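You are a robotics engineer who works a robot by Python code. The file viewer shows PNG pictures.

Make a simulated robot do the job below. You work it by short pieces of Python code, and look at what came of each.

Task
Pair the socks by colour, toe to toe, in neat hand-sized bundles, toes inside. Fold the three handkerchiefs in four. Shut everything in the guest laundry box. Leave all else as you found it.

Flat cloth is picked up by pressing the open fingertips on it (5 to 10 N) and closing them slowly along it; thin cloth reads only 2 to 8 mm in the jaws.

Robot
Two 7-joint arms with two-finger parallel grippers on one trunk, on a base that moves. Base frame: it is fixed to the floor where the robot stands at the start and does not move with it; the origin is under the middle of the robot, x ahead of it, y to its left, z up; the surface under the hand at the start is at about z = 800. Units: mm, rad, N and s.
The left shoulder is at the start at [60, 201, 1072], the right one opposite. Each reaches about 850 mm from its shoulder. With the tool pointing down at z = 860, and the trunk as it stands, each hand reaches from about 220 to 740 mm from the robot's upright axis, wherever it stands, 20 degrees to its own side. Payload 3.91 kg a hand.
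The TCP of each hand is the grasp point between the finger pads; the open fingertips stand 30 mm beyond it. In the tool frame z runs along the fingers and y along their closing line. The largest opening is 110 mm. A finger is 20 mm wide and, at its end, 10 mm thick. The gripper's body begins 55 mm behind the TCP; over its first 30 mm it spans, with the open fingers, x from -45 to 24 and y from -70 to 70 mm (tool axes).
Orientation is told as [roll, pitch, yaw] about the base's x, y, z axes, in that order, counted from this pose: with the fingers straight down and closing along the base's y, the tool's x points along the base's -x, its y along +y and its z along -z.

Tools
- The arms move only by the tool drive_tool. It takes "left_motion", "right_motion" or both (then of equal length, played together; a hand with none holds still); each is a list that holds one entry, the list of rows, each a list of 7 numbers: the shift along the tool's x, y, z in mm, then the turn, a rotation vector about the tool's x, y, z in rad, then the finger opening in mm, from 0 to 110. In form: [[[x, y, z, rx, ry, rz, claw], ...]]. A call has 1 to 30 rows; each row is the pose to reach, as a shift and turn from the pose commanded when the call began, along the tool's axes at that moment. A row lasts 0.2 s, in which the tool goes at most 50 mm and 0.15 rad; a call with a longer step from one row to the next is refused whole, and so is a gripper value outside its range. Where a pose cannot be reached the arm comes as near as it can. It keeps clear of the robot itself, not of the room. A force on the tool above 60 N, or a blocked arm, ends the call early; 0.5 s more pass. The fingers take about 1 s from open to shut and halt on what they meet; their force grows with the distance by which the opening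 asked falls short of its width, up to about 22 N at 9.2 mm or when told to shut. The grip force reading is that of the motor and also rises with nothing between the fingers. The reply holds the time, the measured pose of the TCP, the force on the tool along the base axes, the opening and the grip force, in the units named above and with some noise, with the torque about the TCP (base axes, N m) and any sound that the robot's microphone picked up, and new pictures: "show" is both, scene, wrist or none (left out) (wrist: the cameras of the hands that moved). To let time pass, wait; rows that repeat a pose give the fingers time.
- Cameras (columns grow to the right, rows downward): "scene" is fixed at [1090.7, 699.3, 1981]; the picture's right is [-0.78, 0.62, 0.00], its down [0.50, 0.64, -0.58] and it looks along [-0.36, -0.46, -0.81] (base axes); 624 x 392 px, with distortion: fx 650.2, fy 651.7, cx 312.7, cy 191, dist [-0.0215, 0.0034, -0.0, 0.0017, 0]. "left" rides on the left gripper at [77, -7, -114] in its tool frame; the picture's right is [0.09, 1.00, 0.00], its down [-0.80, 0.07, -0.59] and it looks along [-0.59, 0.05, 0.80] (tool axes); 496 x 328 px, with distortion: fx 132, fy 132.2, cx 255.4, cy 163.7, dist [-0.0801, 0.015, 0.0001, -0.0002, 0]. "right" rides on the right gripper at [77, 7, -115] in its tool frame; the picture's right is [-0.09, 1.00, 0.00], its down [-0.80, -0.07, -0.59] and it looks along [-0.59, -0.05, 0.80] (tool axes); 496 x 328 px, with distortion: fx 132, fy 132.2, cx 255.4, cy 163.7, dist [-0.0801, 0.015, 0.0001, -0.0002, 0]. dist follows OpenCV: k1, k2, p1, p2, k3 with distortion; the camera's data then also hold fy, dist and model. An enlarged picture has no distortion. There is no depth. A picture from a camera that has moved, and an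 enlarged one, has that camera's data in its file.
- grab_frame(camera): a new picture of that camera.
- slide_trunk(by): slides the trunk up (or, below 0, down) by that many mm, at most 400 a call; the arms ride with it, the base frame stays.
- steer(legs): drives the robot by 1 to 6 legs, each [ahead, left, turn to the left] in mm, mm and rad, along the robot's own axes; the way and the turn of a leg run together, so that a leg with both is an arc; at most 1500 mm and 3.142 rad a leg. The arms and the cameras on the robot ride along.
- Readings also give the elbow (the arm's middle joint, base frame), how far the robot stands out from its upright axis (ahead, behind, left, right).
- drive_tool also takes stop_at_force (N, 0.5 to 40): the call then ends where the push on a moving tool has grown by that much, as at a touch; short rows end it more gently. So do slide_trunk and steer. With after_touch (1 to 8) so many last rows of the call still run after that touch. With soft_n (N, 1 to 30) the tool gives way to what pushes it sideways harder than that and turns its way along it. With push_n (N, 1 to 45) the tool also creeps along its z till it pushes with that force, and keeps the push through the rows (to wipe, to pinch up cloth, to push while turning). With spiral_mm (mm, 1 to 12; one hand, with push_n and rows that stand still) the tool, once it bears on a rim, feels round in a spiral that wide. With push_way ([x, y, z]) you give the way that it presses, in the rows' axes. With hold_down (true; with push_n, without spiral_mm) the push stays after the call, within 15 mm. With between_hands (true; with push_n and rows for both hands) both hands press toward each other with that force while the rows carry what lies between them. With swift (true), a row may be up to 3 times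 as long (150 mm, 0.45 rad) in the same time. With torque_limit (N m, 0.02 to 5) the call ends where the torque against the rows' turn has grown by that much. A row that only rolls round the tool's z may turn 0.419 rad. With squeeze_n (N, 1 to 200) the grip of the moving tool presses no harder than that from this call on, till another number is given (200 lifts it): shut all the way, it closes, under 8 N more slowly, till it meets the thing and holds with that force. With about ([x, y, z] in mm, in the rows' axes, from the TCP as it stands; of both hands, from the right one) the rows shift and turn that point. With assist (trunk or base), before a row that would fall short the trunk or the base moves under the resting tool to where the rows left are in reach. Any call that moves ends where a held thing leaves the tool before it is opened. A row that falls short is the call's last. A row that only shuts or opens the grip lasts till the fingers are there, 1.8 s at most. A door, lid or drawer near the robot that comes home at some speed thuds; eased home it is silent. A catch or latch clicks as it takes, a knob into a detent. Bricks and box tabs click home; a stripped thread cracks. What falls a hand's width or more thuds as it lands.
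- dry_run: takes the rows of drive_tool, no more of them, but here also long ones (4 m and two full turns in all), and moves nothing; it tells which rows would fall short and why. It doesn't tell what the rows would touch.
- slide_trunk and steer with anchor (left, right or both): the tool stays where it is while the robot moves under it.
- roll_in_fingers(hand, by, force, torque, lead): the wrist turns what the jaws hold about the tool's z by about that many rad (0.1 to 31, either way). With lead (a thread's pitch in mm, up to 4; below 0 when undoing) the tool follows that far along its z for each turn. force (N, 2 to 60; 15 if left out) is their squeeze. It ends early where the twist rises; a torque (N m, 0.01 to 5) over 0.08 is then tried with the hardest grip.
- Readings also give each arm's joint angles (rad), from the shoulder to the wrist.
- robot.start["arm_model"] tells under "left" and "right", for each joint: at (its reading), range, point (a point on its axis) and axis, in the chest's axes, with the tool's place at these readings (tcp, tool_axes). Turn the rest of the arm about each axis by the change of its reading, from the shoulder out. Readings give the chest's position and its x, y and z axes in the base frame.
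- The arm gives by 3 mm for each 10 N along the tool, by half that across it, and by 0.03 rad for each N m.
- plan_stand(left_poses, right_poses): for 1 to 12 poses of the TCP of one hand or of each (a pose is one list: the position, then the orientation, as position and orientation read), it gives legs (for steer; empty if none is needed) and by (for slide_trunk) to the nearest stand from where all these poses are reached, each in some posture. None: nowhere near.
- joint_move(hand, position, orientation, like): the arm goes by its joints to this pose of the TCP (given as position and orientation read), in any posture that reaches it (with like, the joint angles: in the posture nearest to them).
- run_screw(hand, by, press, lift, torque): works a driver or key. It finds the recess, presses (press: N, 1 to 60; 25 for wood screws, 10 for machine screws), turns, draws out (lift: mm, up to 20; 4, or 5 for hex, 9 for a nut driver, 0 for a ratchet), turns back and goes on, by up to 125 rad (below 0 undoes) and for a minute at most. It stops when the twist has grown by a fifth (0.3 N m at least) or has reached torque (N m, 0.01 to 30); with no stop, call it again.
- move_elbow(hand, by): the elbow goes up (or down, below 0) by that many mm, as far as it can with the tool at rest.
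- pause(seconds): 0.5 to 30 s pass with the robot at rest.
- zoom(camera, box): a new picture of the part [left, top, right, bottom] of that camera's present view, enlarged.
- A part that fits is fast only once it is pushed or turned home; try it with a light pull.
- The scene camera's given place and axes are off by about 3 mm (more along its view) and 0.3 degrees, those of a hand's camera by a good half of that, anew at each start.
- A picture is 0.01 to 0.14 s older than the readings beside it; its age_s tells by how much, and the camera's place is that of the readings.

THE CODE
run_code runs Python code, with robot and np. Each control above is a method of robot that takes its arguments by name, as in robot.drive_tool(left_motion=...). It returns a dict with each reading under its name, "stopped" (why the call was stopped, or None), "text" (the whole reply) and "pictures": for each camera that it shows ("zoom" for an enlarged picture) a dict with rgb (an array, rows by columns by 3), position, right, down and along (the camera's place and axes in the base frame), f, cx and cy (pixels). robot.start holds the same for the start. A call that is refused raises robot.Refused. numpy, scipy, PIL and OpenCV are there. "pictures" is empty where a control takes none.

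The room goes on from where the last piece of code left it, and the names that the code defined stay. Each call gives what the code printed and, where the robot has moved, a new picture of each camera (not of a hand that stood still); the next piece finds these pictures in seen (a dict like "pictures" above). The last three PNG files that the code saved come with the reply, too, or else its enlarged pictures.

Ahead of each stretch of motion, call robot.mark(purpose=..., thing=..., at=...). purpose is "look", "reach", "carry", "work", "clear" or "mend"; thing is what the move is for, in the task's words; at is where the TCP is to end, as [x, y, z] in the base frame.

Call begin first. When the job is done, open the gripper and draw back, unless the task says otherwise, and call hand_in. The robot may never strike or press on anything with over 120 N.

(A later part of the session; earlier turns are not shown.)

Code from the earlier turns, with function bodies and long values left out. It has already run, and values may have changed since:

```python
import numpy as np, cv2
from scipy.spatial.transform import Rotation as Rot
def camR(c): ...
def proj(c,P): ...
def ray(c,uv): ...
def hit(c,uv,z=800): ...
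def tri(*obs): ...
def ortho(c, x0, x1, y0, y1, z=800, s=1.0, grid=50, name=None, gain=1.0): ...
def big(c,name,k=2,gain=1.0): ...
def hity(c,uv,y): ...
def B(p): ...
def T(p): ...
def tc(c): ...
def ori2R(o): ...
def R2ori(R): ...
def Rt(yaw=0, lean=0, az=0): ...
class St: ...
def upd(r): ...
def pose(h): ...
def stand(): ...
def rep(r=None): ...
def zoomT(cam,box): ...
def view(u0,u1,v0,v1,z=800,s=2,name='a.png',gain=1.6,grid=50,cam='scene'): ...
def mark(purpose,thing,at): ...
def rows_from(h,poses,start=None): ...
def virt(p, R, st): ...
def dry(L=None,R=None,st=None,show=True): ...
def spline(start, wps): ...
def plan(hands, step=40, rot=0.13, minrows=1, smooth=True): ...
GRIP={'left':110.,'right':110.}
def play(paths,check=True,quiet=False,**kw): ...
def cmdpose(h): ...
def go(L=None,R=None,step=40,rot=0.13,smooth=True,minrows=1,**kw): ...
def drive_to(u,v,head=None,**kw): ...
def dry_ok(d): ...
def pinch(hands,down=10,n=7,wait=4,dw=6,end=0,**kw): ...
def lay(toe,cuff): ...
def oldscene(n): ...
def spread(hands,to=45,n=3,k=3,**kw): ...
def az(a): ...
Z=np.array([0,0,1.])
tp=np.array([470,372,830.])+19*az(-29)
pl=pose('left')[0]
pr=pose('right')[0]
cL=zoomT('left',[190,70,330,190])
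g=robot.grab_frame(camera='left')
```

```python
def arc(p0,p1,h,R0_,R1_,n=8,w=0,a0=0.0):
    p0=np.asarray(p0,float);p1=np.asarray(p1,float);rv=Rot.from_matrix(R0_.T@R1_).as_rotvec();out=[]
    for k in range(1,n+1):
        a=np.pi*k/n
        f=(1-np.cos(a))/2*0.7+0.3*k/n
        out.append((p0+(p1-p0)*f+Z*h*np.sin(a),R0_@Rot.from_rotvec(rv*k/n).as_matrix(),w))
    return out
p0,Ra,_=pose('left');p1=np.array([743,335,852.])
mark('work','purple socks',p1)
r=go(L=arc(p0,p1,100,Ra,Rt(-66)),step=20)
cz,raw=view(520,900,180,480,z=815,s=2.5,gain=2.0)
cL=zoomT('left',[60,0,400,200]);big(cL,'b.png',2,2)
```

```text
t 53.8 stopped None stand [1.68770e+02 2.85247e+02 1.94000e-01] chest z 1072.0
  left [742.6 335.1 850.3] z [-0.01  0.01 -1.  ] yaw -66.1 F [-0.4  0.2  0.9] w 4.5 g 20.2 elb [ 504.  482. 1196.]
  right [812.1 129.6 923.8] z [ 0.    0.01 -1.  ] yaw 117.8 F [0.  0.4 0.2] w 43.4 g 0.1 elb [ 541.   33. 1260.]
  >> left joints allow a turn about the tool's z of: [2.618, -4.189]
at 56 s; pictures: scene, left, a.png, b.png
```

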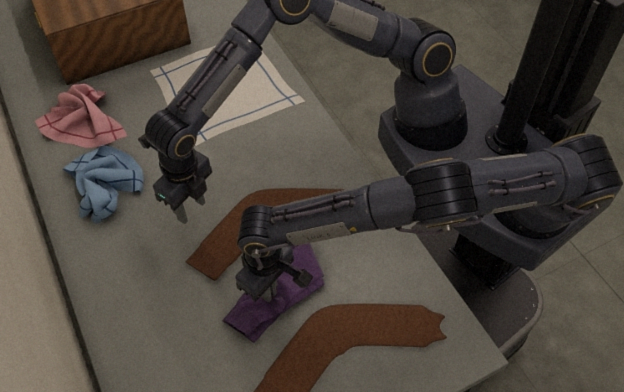

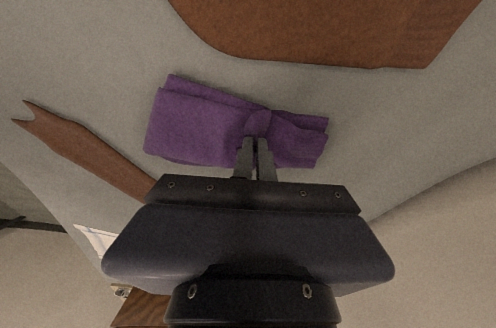

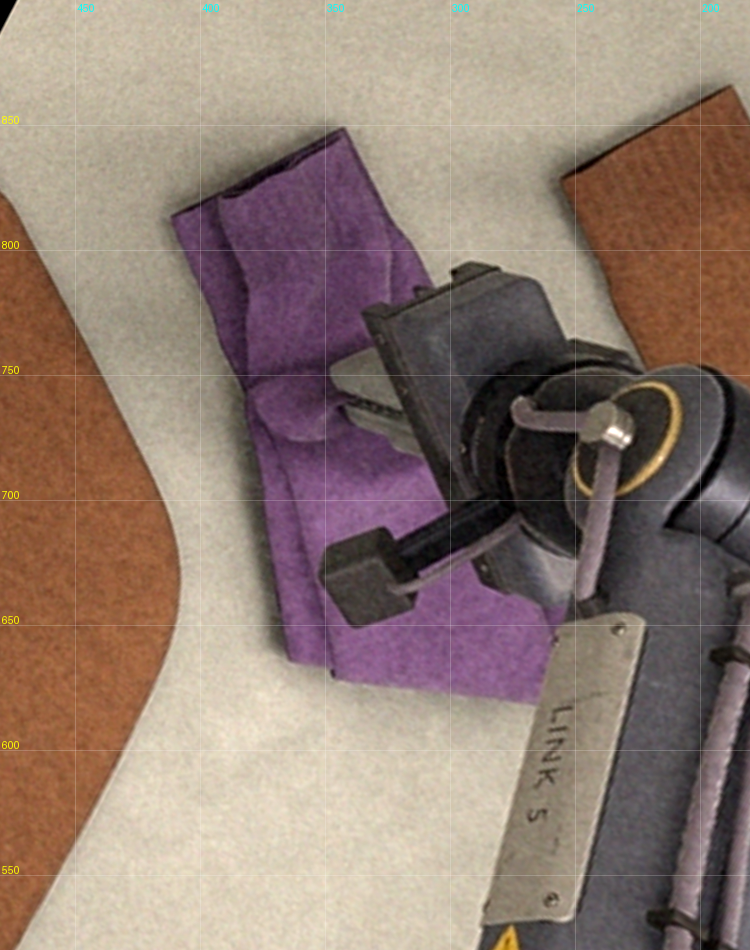

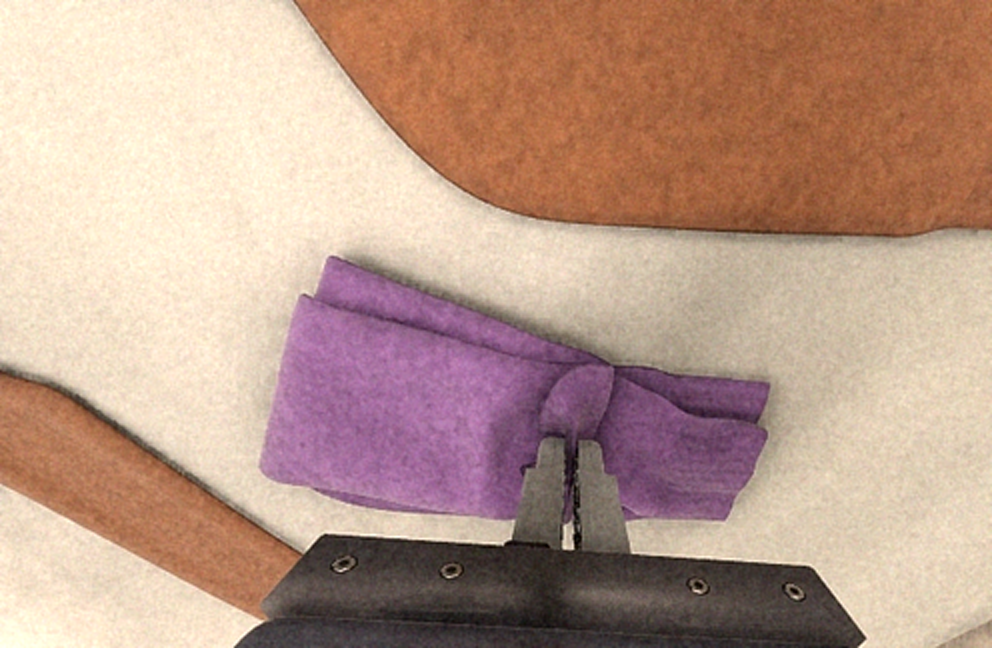

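```python
p0,Ra,_=pose('left')
mark('clear','purple socks',[520,420,930])
r=go(L=[(p0+[0,0,1],Ra,18),(p0+6*az(24)+2*Z,Ra,34),(p0+42*az(24)+4*Z,Ra,36),(p0+45*az(24)+50*Z,Ra,44),(np.array([620,440,930.]),Rt(-48),45),(np.array([520,430,930.]),Rt(-30),45)],step=[1,4,14,25,42,42])
cz,raw=view(560,900,180,480,z=815,s=2.5,gain=2.0)
```

```text
t 59.7 stopped None stand [1.68770e+02 2.85247e+02 1.94000e-01] chest z 1071.9
  left [518.2 430.9 929.2] z [ 0.   -0.01 -1.  ] yaw -29.6 F [ 0.1 -0.2  0. ] w 43.5 g 0.0 elb [ 349.  566. 1362.]
  right [812.  130.  923.8] z [-0.    0.01 -1.  ] yaw 117.8 F [ 0.2  0.2 -0.1] w 43.4 g 0.1 elb [ 542.   33. 1259.]
  >> left joints allow a turn about the tool's z of: [3.665, -4.363]
at 60 s; pictures: scene, left, a.png
```

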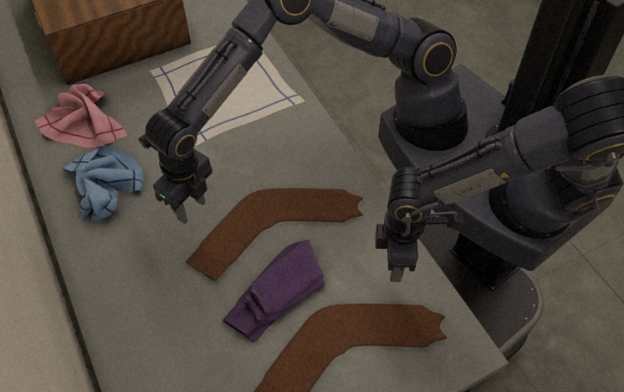

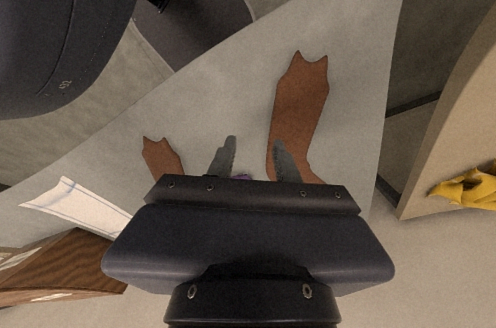

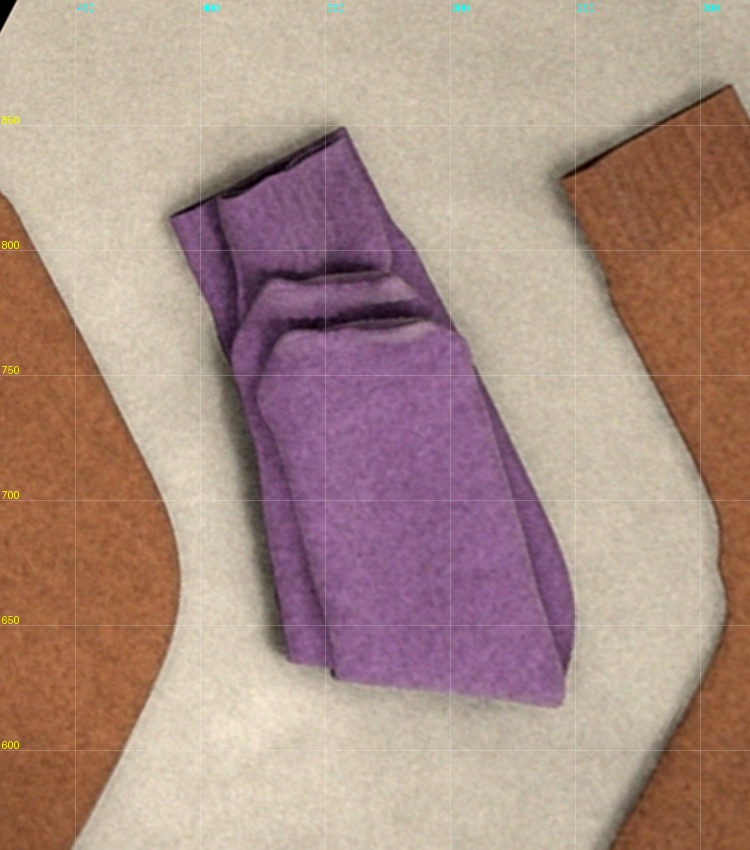

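```python
cp=np.array([827,362,830.])-15*az(26)
mark('reach','purple socks, cuffs',cp)
r=go(R=[(cp+[0,-25,65],Rt(116),36),(cp+14*Z,Rt(116),36)],step=[40,22])
cR=zoomT('right',[170,50,380,190]);ortho(cR,720,900,270,450,z=808,s=4,name='b.png',gain=2,grid=20);big(cR,'a.png',2,2)
```

```text
t 63.2 stopped None stand [1.68770e+02 2.85247e+02 1.94000e-01] chest z 1072.0
  left [518.9 431.6 928.8] z [ 0.   -0.01 -1.  ] yaw -29.8 F [ 0.3 -0.1  0.1] w 43.5 g 0.1 elb [ 349.  567. 1362.]
  right [813.5 355.2 843.6] z [-0.   -0.01 -1.  ] yaw 116.3 F [-0.2  0.4  0.3] w 36.3 g 0.0 elb [ 581.  183. 1171.]
  >> right joints allow a turn about the tool's z of: [4.712, -1.745]
at 63 s; pictures: scene, right, b.png, a.png
```

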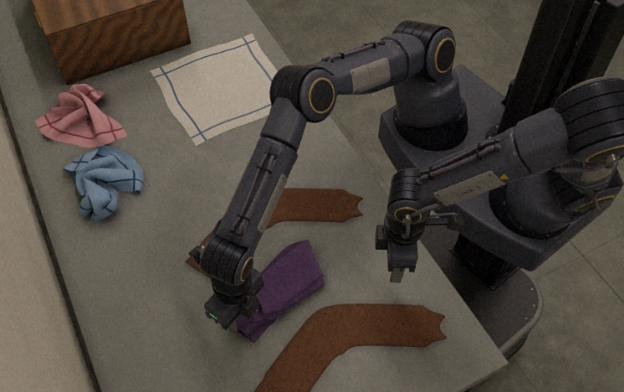

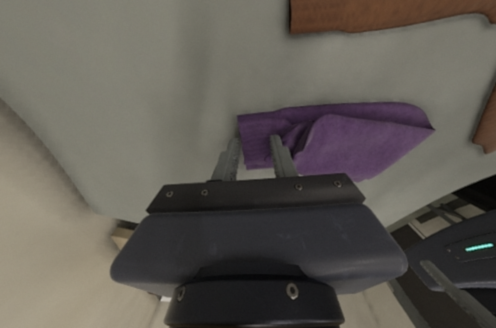

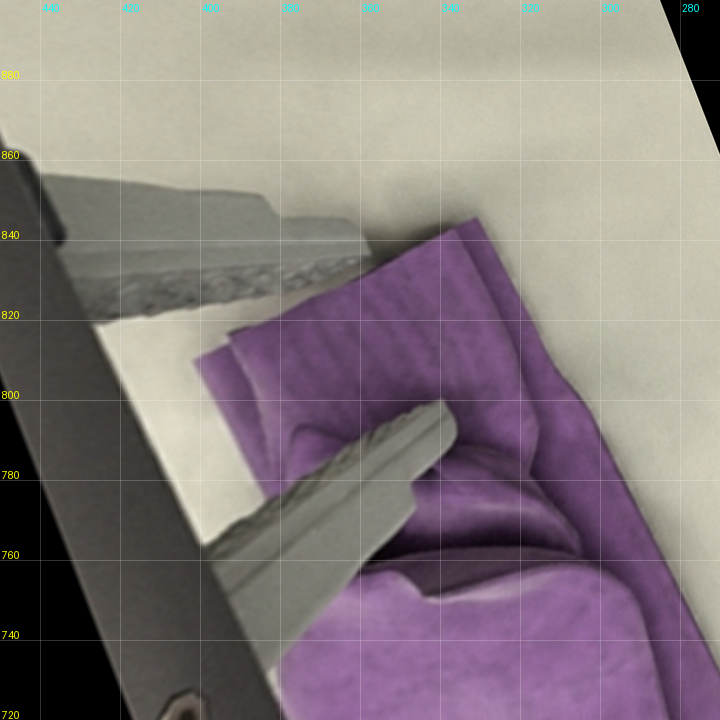

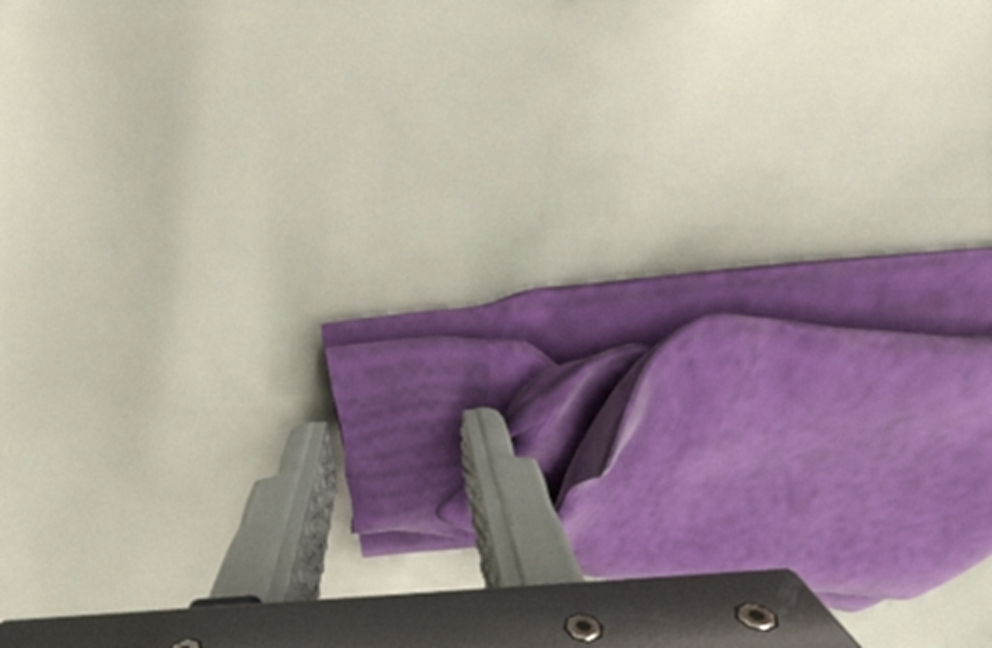

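```python
r=pinch(['right'],down=8,wait=4,dw=12)
cR=zoomT('right',[170,50,460,220]);ortho(cR,600,900,230,450,z=812,s=3,name='b.png',gain=2,grid=20);big(cR,'a.png',2,2)
```

```text
t 66.4 stopped None stand [1.68770e+02 2.85247e+02 1.94000e-01] chest z 1072.0
  left [518.8 431.6 928.8] z [ 0.   -0.01 -1.  ] yaw -29.8 F [ 0.2 -0.3  0.3] w 43.5 g 0.1 elb [ 350.  566. 1362.]
  right [813.  354.6 835.3] z [-0.   -0.01 -1.  ] yaw 116.4 F [-0.9 -0.5  6.5] w 4.2 g 21.6 elb [ 582.  184. 1166.]
  >> right joints allow a turn about the tool's z of: [4.712, -1.745]
at 67 s; pictures: scene, right, b.png, a.png
```

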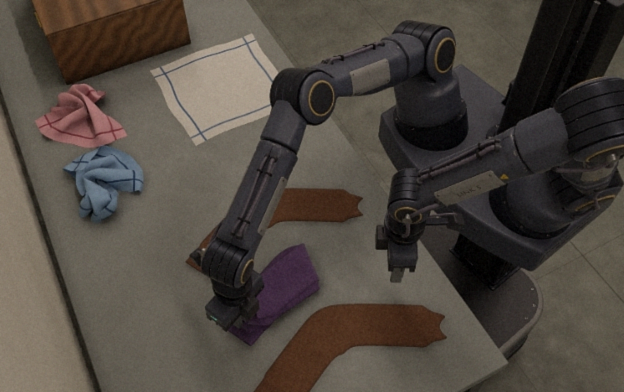

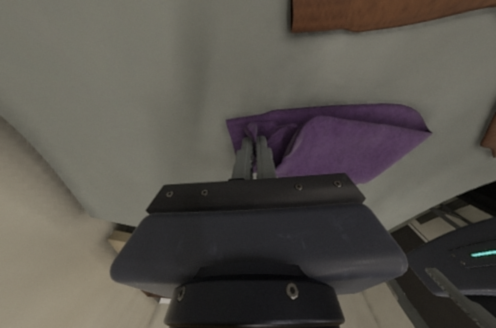

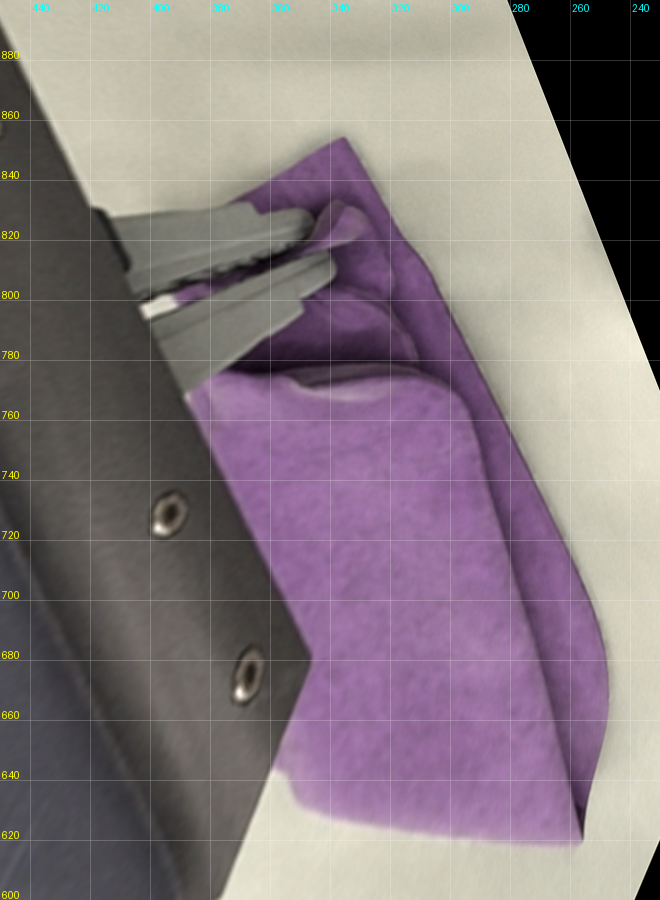

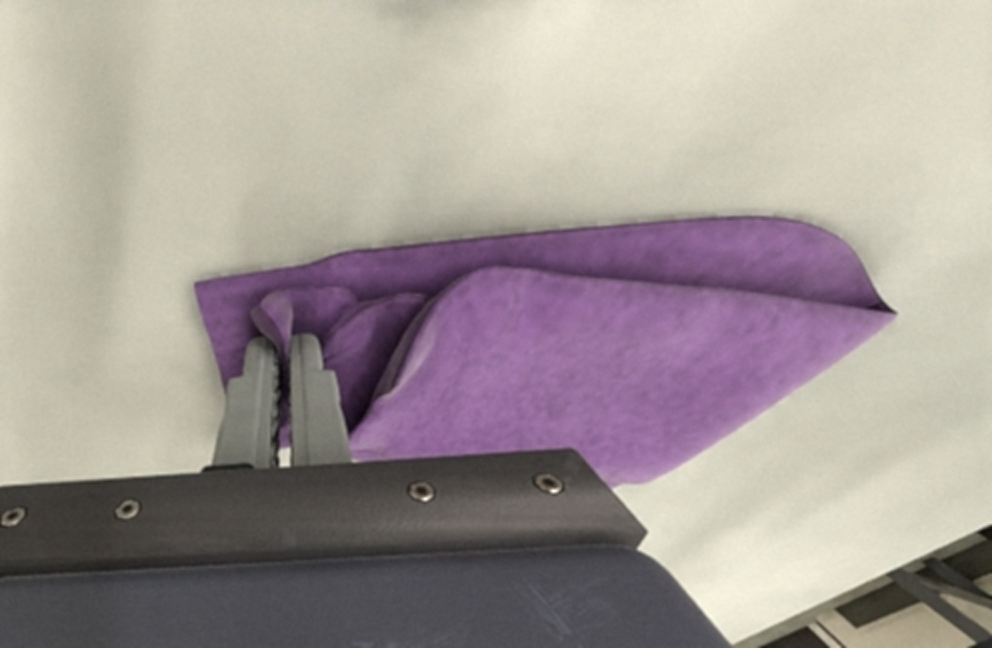

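```python
p0,Ra,_=pose('right');p1=np.array([668,319,856.])
mark('work','purple socks',p1)
r=go(R=arc(p0,p1,62,Ra,Rt(106)),step=16)
cR=zoomT('right',[60,20,400,220]);ortho(cR,600,900,230,450,z=812,s=3,name='b.png',gain=2,grid=20);big(cR,'a.png',2,2)
```

```text
t 69.9 stopped None stand [1.68770e+02 2.85247e+02 1.94000e-01] chest z 1072.0
  left [518.9 431.5 928.8] z [ 0.   -0.01 -1.  ] yaw -29.8 F [ 0.2 -0.1  0.3] w 43.5 g 0.1 elb [ 350.  566. 1362.]
  right [667.6 319.5 853.9] z [ 0.  0. -1.] yaw 105.7 F [0.  0.  0.8] w 4.0 g 22.1 elb [ 530.  145. 1282.]
  >> right joints allow a turn about the tool's z of: [5.061, -2.443]
at 71 s; pictures: scene, right, b.png, a.png
```

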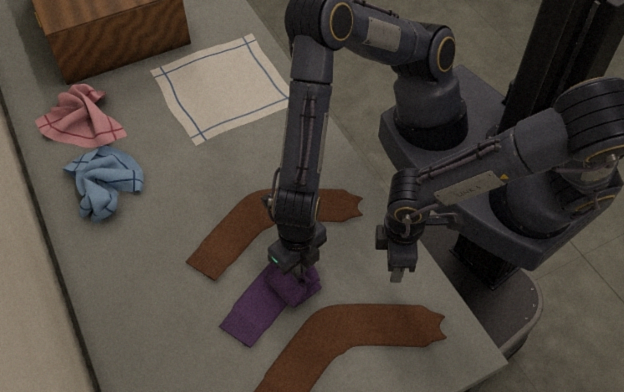

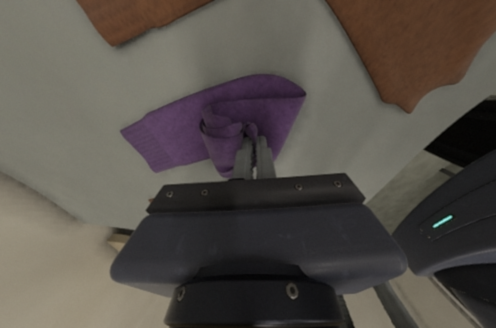

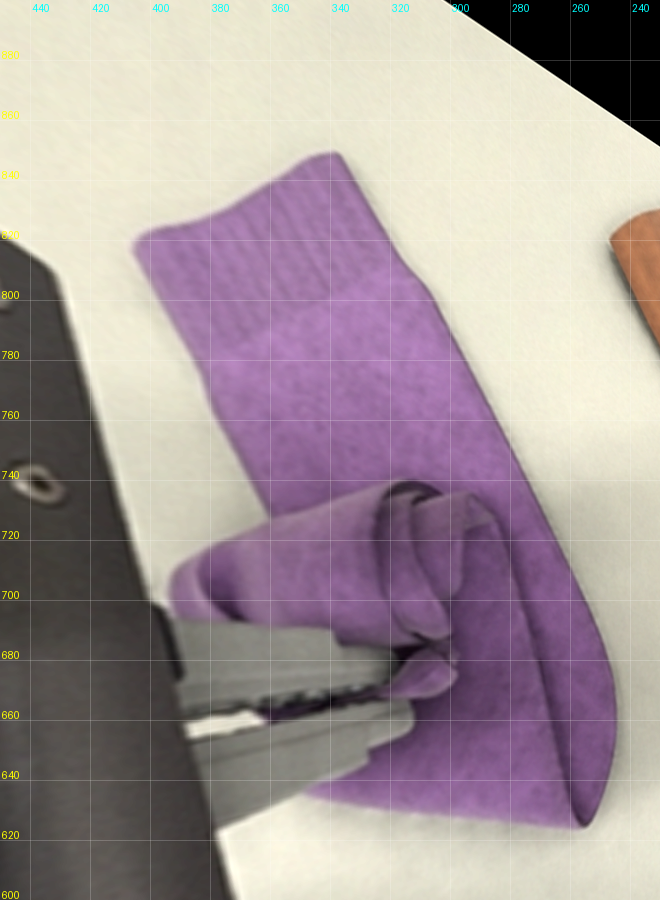

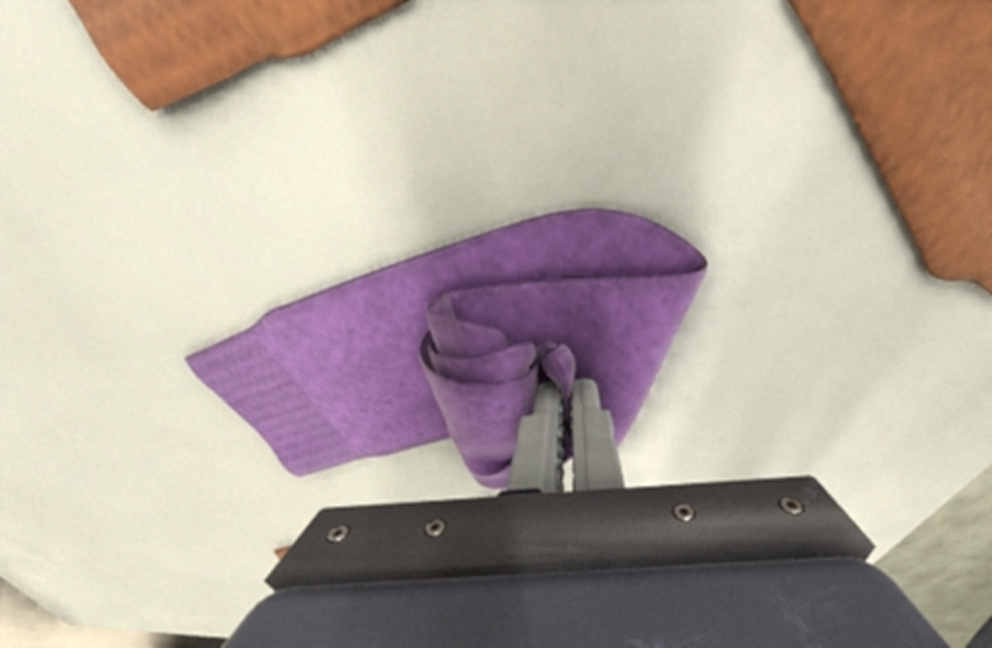

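```python
p0,Ra,_=pose('right');d=az(198)
cp=np.array([833,369,830.])-12*az(26)
mark('work','purple socks',p0+12*d)
r=go(R=[(p0+12*d-4*Z,Ra,0)],step=6,quiet=True)
mark('reach','purple socks, lower cuff',cp)
p0=p0+12*d-4*Z
r=go(R=[(p0+2*d,Ra,16),(p0+6*d+2*Z,Ra,26),(p0+30*d+4*Z,Ra,28),(p0+32*d+45*Z,Ra,30),(cp+[-20,-8,65],Rt(116),30),(cp+12*Z,Rt(116),30)],step=[1,3,12,22,40,22])
cR=zoomT('right',[170,30,460,220]);ortho(cR,600,900,230,450,z=803,s=3,name='b.png',gain=2,grid=20);big(cR,'a.png',2,2)
```

```text
t 77.5 stopped None stand [1.68770e+02 2.85247e+02 1.94000e-01] chest z 1072.0
  left [519.  431.6 928.8] z [ 0.   -0.01 -1.  ] yaw -29.8 F [ 0.  -0.2  0.3] w 43.5 g 0.1 elb [ 349.  567. 1362.]
  right [822.7 364.5 841.1] z [ 0.  0. -1.] yaw 116.0 F [-0.1  0.4  0.3] w 29.1 g 0.0 elb [ 582.  194. 1156.]
  >> right joints allow a turn about the tool's z of: [4.712, -1.745]
at 78 s; pictures: scene, right, b.png, a.png
```

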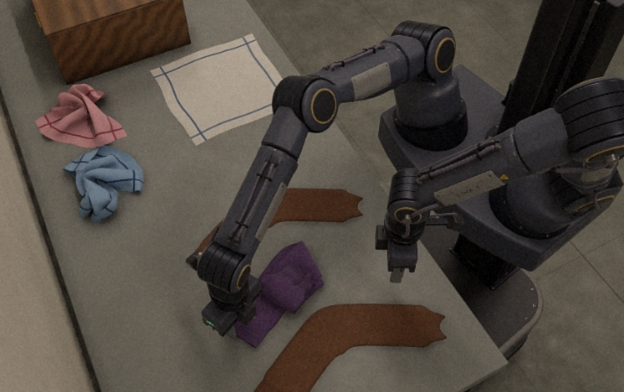

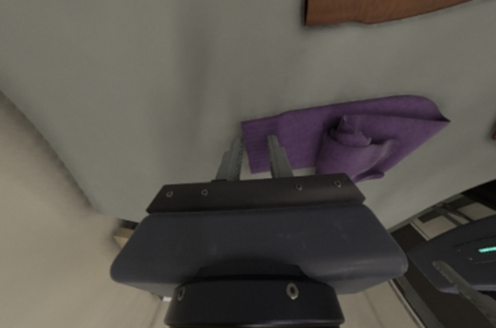

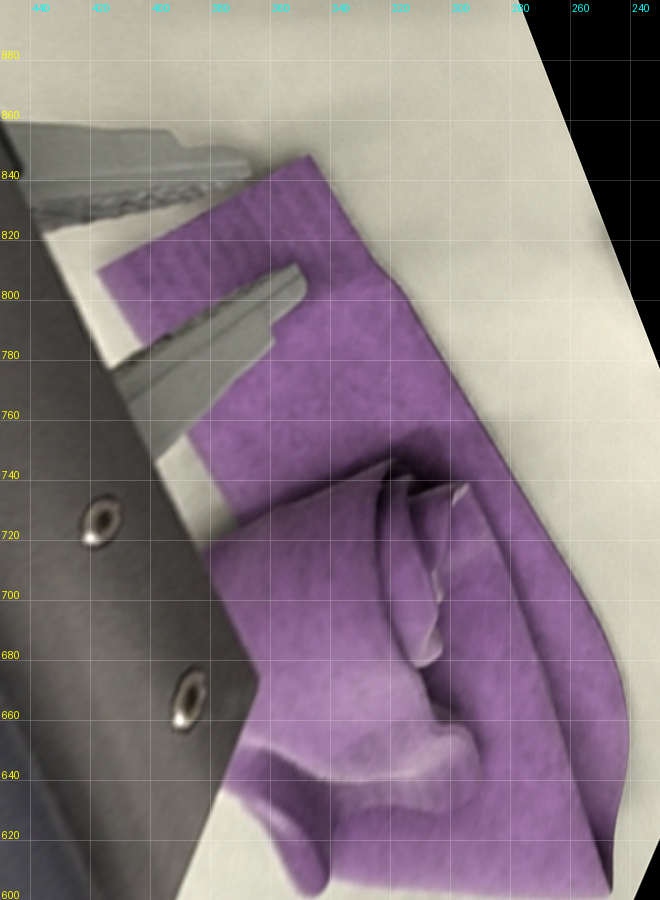

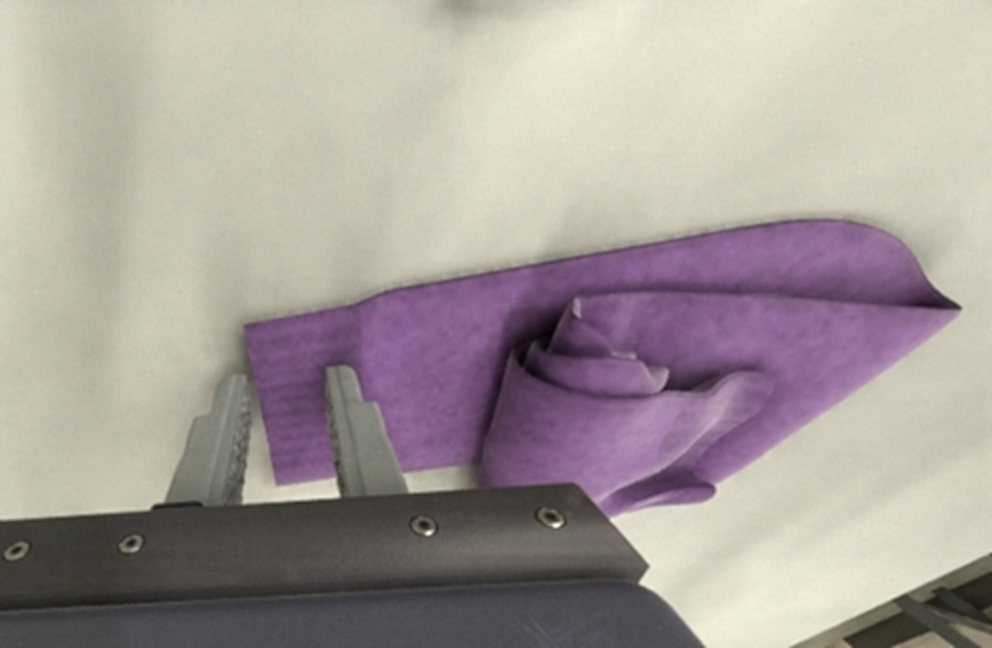

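```python
def pinch_at(targets,n=7,wait=3,dw=12,end=0,**kw):
    # targets: hand -> (p,R): the pose just in touch
    args={}
    k=int(np.ceil((max(GRIP[h] for h in targets)-end)/dw))
    for h,(p,R) in targets.items():
        w=GRIP[h];s=cmdpose(h)
        mid=np.array([p[0],p[1],(p[2]+s[0][2])/2+1])
        ps=[(mid,R,w)]+[(p,R,w)]*wait+[(p,R,float(x)) for x in np.linspace(w,end,k+1)[1:]]
        args[h+'_motion']=[rows_from(h,ps,s)]
    r=upd(robot.drive_tool(**args,push_n=n,**kw))
    for h in targets: GRIP[h]=end
    rep(r);return r
cp=np.array([829,381,835.])-11*az(29)
r=pinch_at({'right':(cp,Rt(119))},dw=10)
cR=zoomT('right',[170,30,460,220]);ortho(cR,600,900,230,450,z=803,s=3,name='b.png',gain=2,grid=20);big(cR,'a.png',2,2)
cz,raw=view(560,900,180,480,z=815,s=2.5,gain=2.0,name='c.png')
```

```text
t 84.9 stopped None stand [1.68770e+02 2.85247e+02 1.94000e-01] chest z 1072.0
  left [518.8 431.6 928.9] z [ 0.   -0.01 -1.  ] yaw -29.8 F [-0.  -0.3  0.2] w 43.5 g 0.1 elb [ 350.  566. 1362.]
  right [819.1 375.8 831.8] z [-0. -0. -1.] yaw 118.9 F [-0.8 -0.7  5.4] w 3.0 g 7.2 elb [ 582.  203. 1147.]
  >> right joints allow a turn about the tool's z of: [4.712, -1.571]
at 85 s; pictures: scene, right, b.png, a.png, c.png
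```

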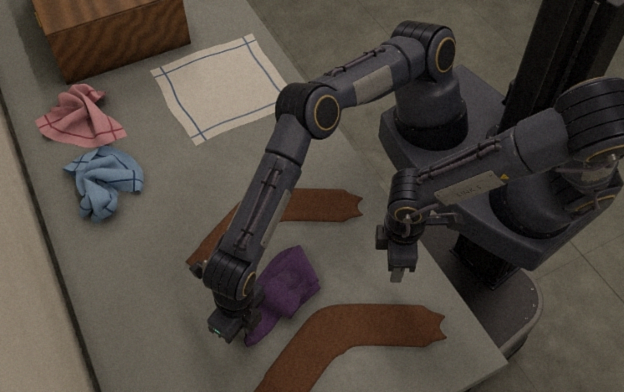

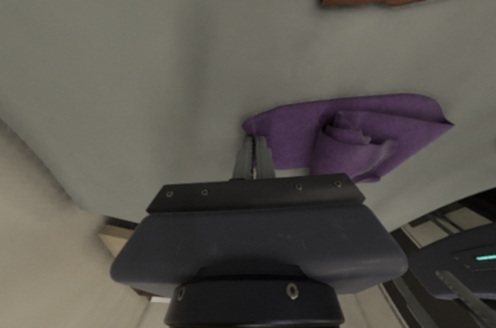

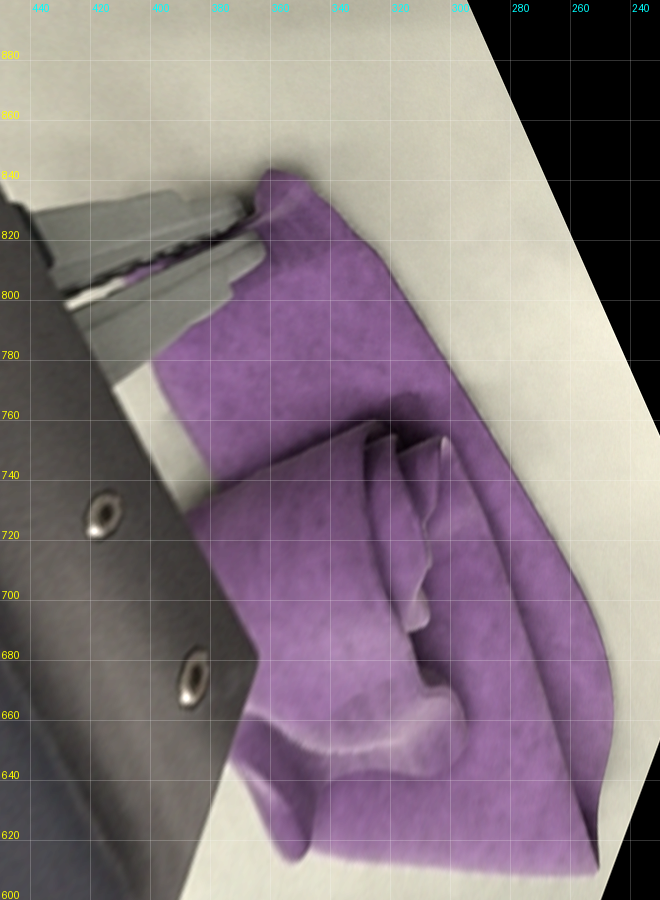

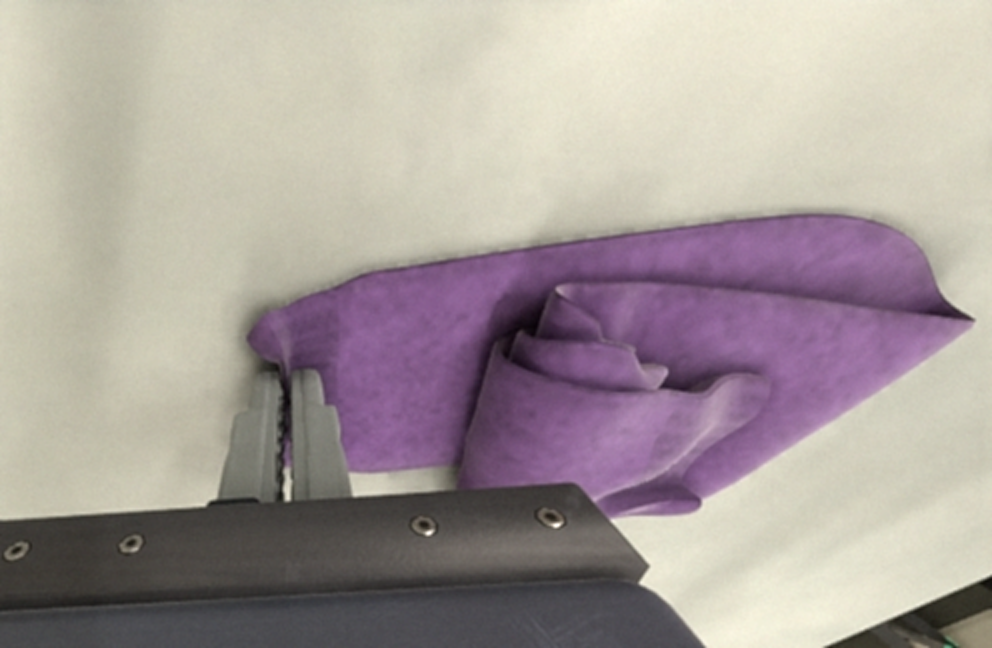

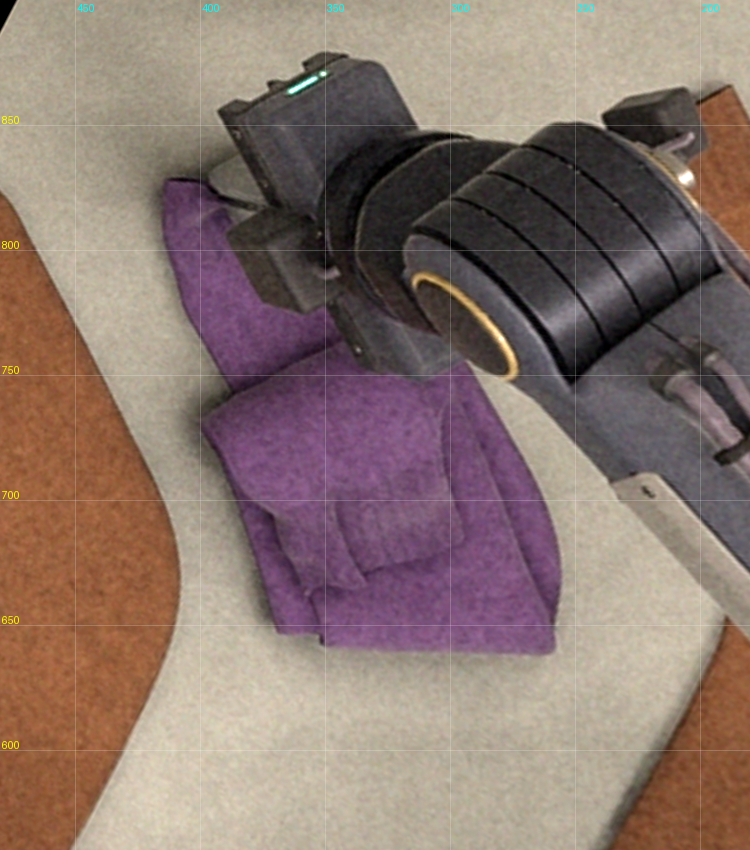

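```python
p0,Ra,_=pose('right');p1=np.array([668,311,864.]);d=az(200)
mark('work','purple socks',p1+10*d-6*Z)
r=go(R=arc(p0,p1,58,Ra,Rt(108))+[(p1+10*d-6*Z,Rt(108),0)],step=16)
cR=zoomT('right',[60,20,400,220]);ortho(cR,560,860,200,450,z=812,s=3,name='b.png',gain=2,grid=20);big(cR,'a.png',2,2)
cz,raw=view(560,900,180,480,z=815,s=2.5,gain=2.0,name='c.png')
```

```text
t 88.4 stopped None stand [1.68770e+02 2.85247e+02 1.94000e-01] chest z 1072.0
  left [518.8 431.5 928.8] z [ 0.   -0.01 -1.  ] yaw -29.8 F [0.2 0.  0.3] w 43.5 g 0.0 elb [ 350.  566. 1362.]
  right [658.5 306.8 856.2] z [ 0.  0. -1.] yaw 108.1 F [0.4 0.2 0.6] w 2.9 g 7.0 elb [ 525.  137. 1289.]
  >> right joints allow a turn about the tool's z of: [5.061, -2.443]
at 89 s; pictures: scene, right, b.png, a.png, c.png
```

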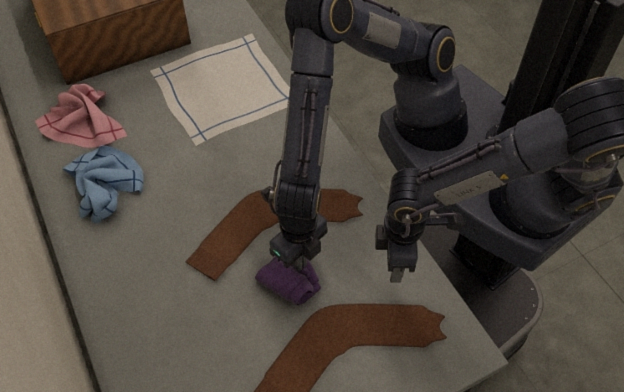

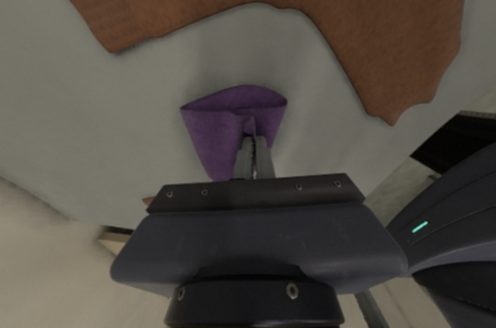

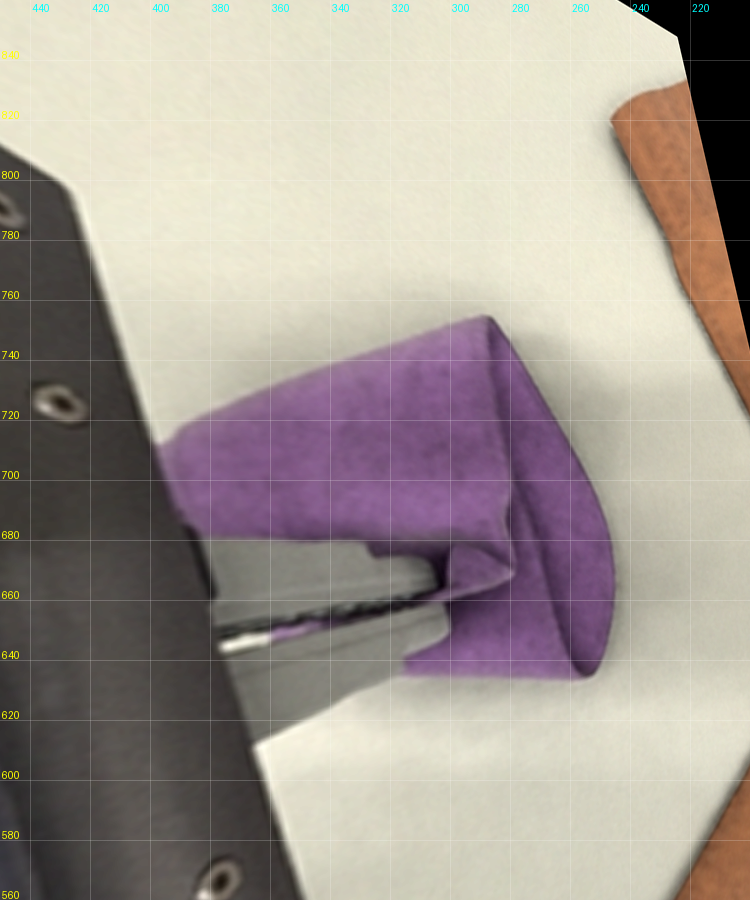

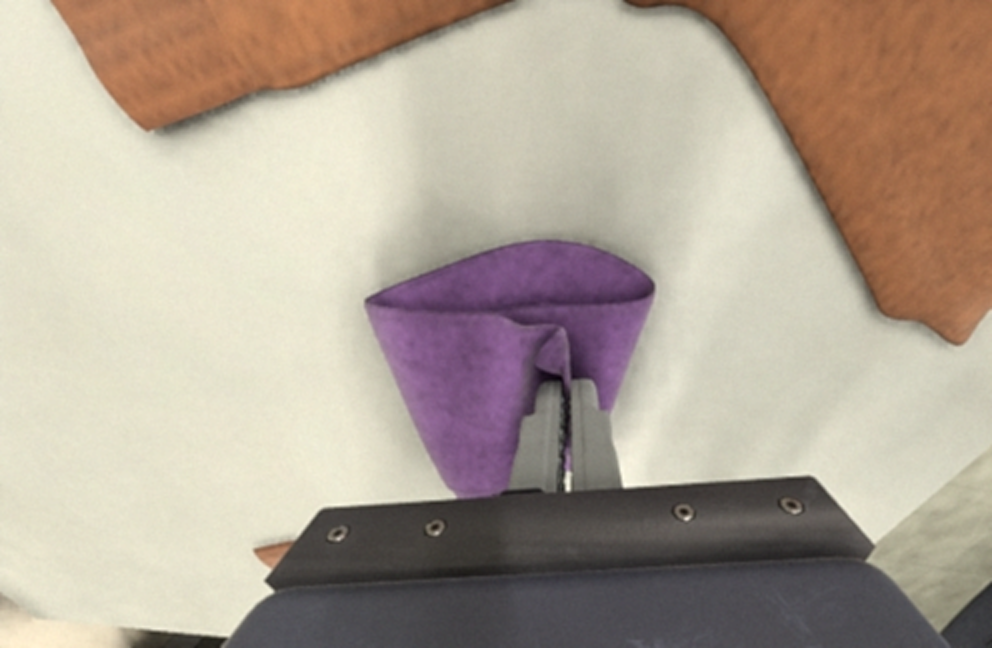

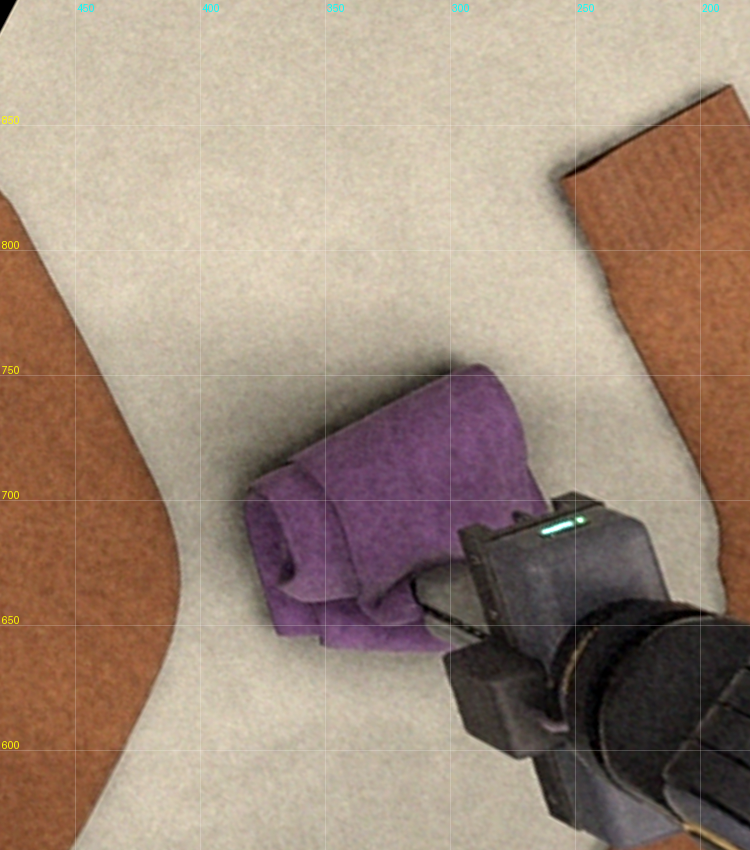

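```python
p0,Ra,_=pose('right');d=az(200)
mark('clear','purple socks',p0+30*d+45*Z)
r=go(R=[(p0+2*d,Ra,16),(p0+6*d+1*Z,Ra,26),(p0+28*d+1*Z,Ra,28),(p0+31*d+45*Z,Ra,30)],step=[1,3,12,22],quiet=True)
cuffB=np.array([817,198.,830]);toeB=np.array([510,206.,830]);Rc=Rt(20);Rtoe=Rt(-24)
mark('reach','brown sock',cuffB)
r=go(L=[(np.array([515,410,925.]),Rt(-29),40),(toeB+[0,25,60],Rtoe,30),(toeB+13*Z,Rtoe,30)],R=[(np.array([730,230,915.]),Rt(70),30),(cuffB+[-6,3,55],Rt(24),30),(cuffB+13*Z,Rc,30)],step=[40,40,22],rot=0.14)
cz,raw=view(560,900,180,480,z=815,s=2.5,gain=2.0,name='c.png')
```

```text
t 95.6 stopped None stand [1.68770e+02 2.85247e+02 1.94000e-01] chest z 1072.0
  left [510.3 205.7 842.8] z [ 0.  0. -1.] yaw -24.3 F [ 0.1  0.  -0.1] w 29.4 g 0.0 elb [ 419.  380. 1292.]
  right [817.3 198.1 842.9] z [ 0.  0. -1.] yaw 19.9 F [-0.   0.1  0.1] w 29.9 g 0.0 elb [ 567.  129. 1227.]
  >> left joints allow a turn about the tool's z of: [4.189, -3.316] | right joints allow a turn about the tool's z of: [2.967, -3.316]
at 96 s; pictures: scene, right, left, c.png
```

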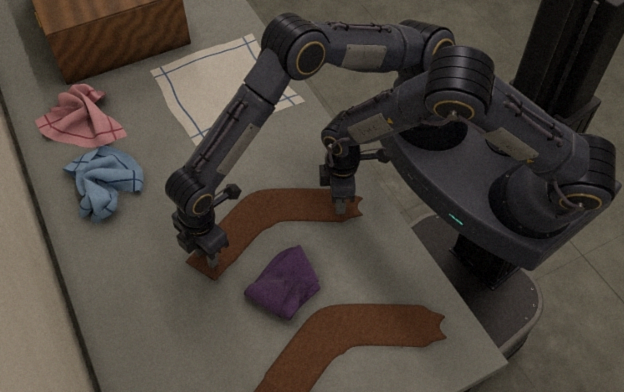

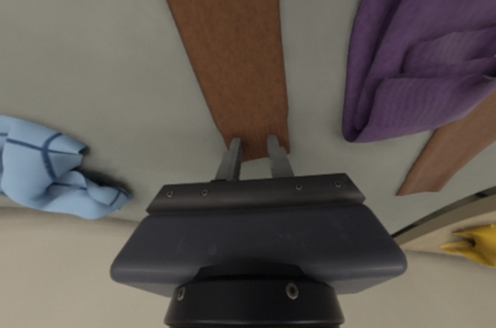

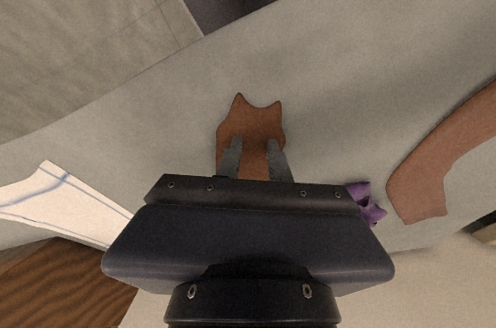

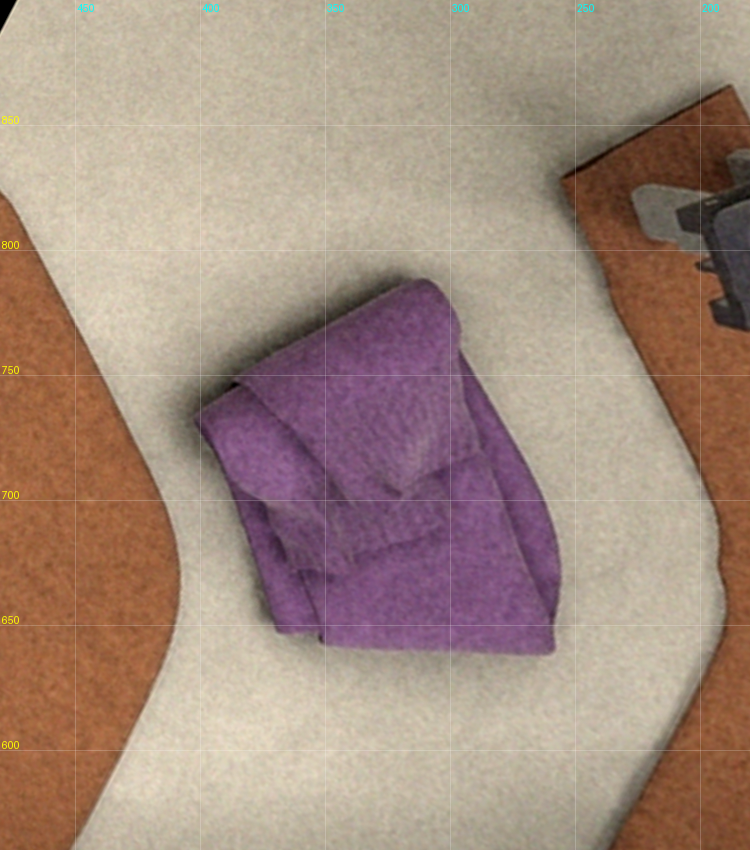

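```python
r=pinch_at({'left':(toeB+5*Z,Rtoe),'right':(cuffB+5*Z,Rc)},dw=10)
if min(r['left_gripper_width'],r['right_gripper_width'])>1.5:
    mark('carry','brown sock',cuffB+[0,319,5])
    r=go(L=[(toeB+[3,0,110],Rtoe,0),(toeB+[4,50,195],Rtoe,0)],R=[(cuffB+[-3,0,110],Rc,0),(cuffB+[-4,50,195],Rc,0)],step=28)
    c=zoomT('scene',[140,60,420,300]);big(c,'a.png',2,1.8)
    cr=zoomT('right',[170,0,400,150]);big(cr,'b.png',2,1.6)
```

```text
t 102.9 stopped None stand [1.68770e+02 2.85247e+02 1.94000e-01] chest z 1072.0
  left [509.8 205.4 832.3] z [ 0.   -0.01 -1.  ] yaw -23.9 F [ 0.1 -0.8  6.1] w 2.7 g 5.5 elb [ 424.  377. 1286.]
  right [817.4 198.2 831.9] z [ 0.  0. -1.] yaw 19.9 F [0.8 0.5 6.3] w 4.0 g 22.1 elb [ 571.  130. 1220.]
  >> left joints allow a turn about the tool's z of: [4.189, -3.316] | right joints allow a turn about the tool's z of: [2.967, -3.316]
t 105.7 stopped None stand [1.68770e+02 2.85247e+02 1.94000e-01] chest z 1072.0
  left [ 514.2  255.6 1023. ] z [-0.  0. -1.] yaw -23.9 F [-0.   0.2  0. ] w 2.6 g 4.9 elb [ 348.  479. 1371.]
  right [ 812.3  249.  1023. ] z [-0. -0. -1.] yaw 20.3 F [-0.1  0.2 -0.4] w 4.0 g 22.0 elb [ 522.  143. 1290.]
  >> left joints allow a turn about the tool's z of: [4.014, -3.142] | right joints allow a turn about the tool's z of: [1.047, -3.142]
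at 106 s; pictures: scene, right, left, a.png, b.png
```

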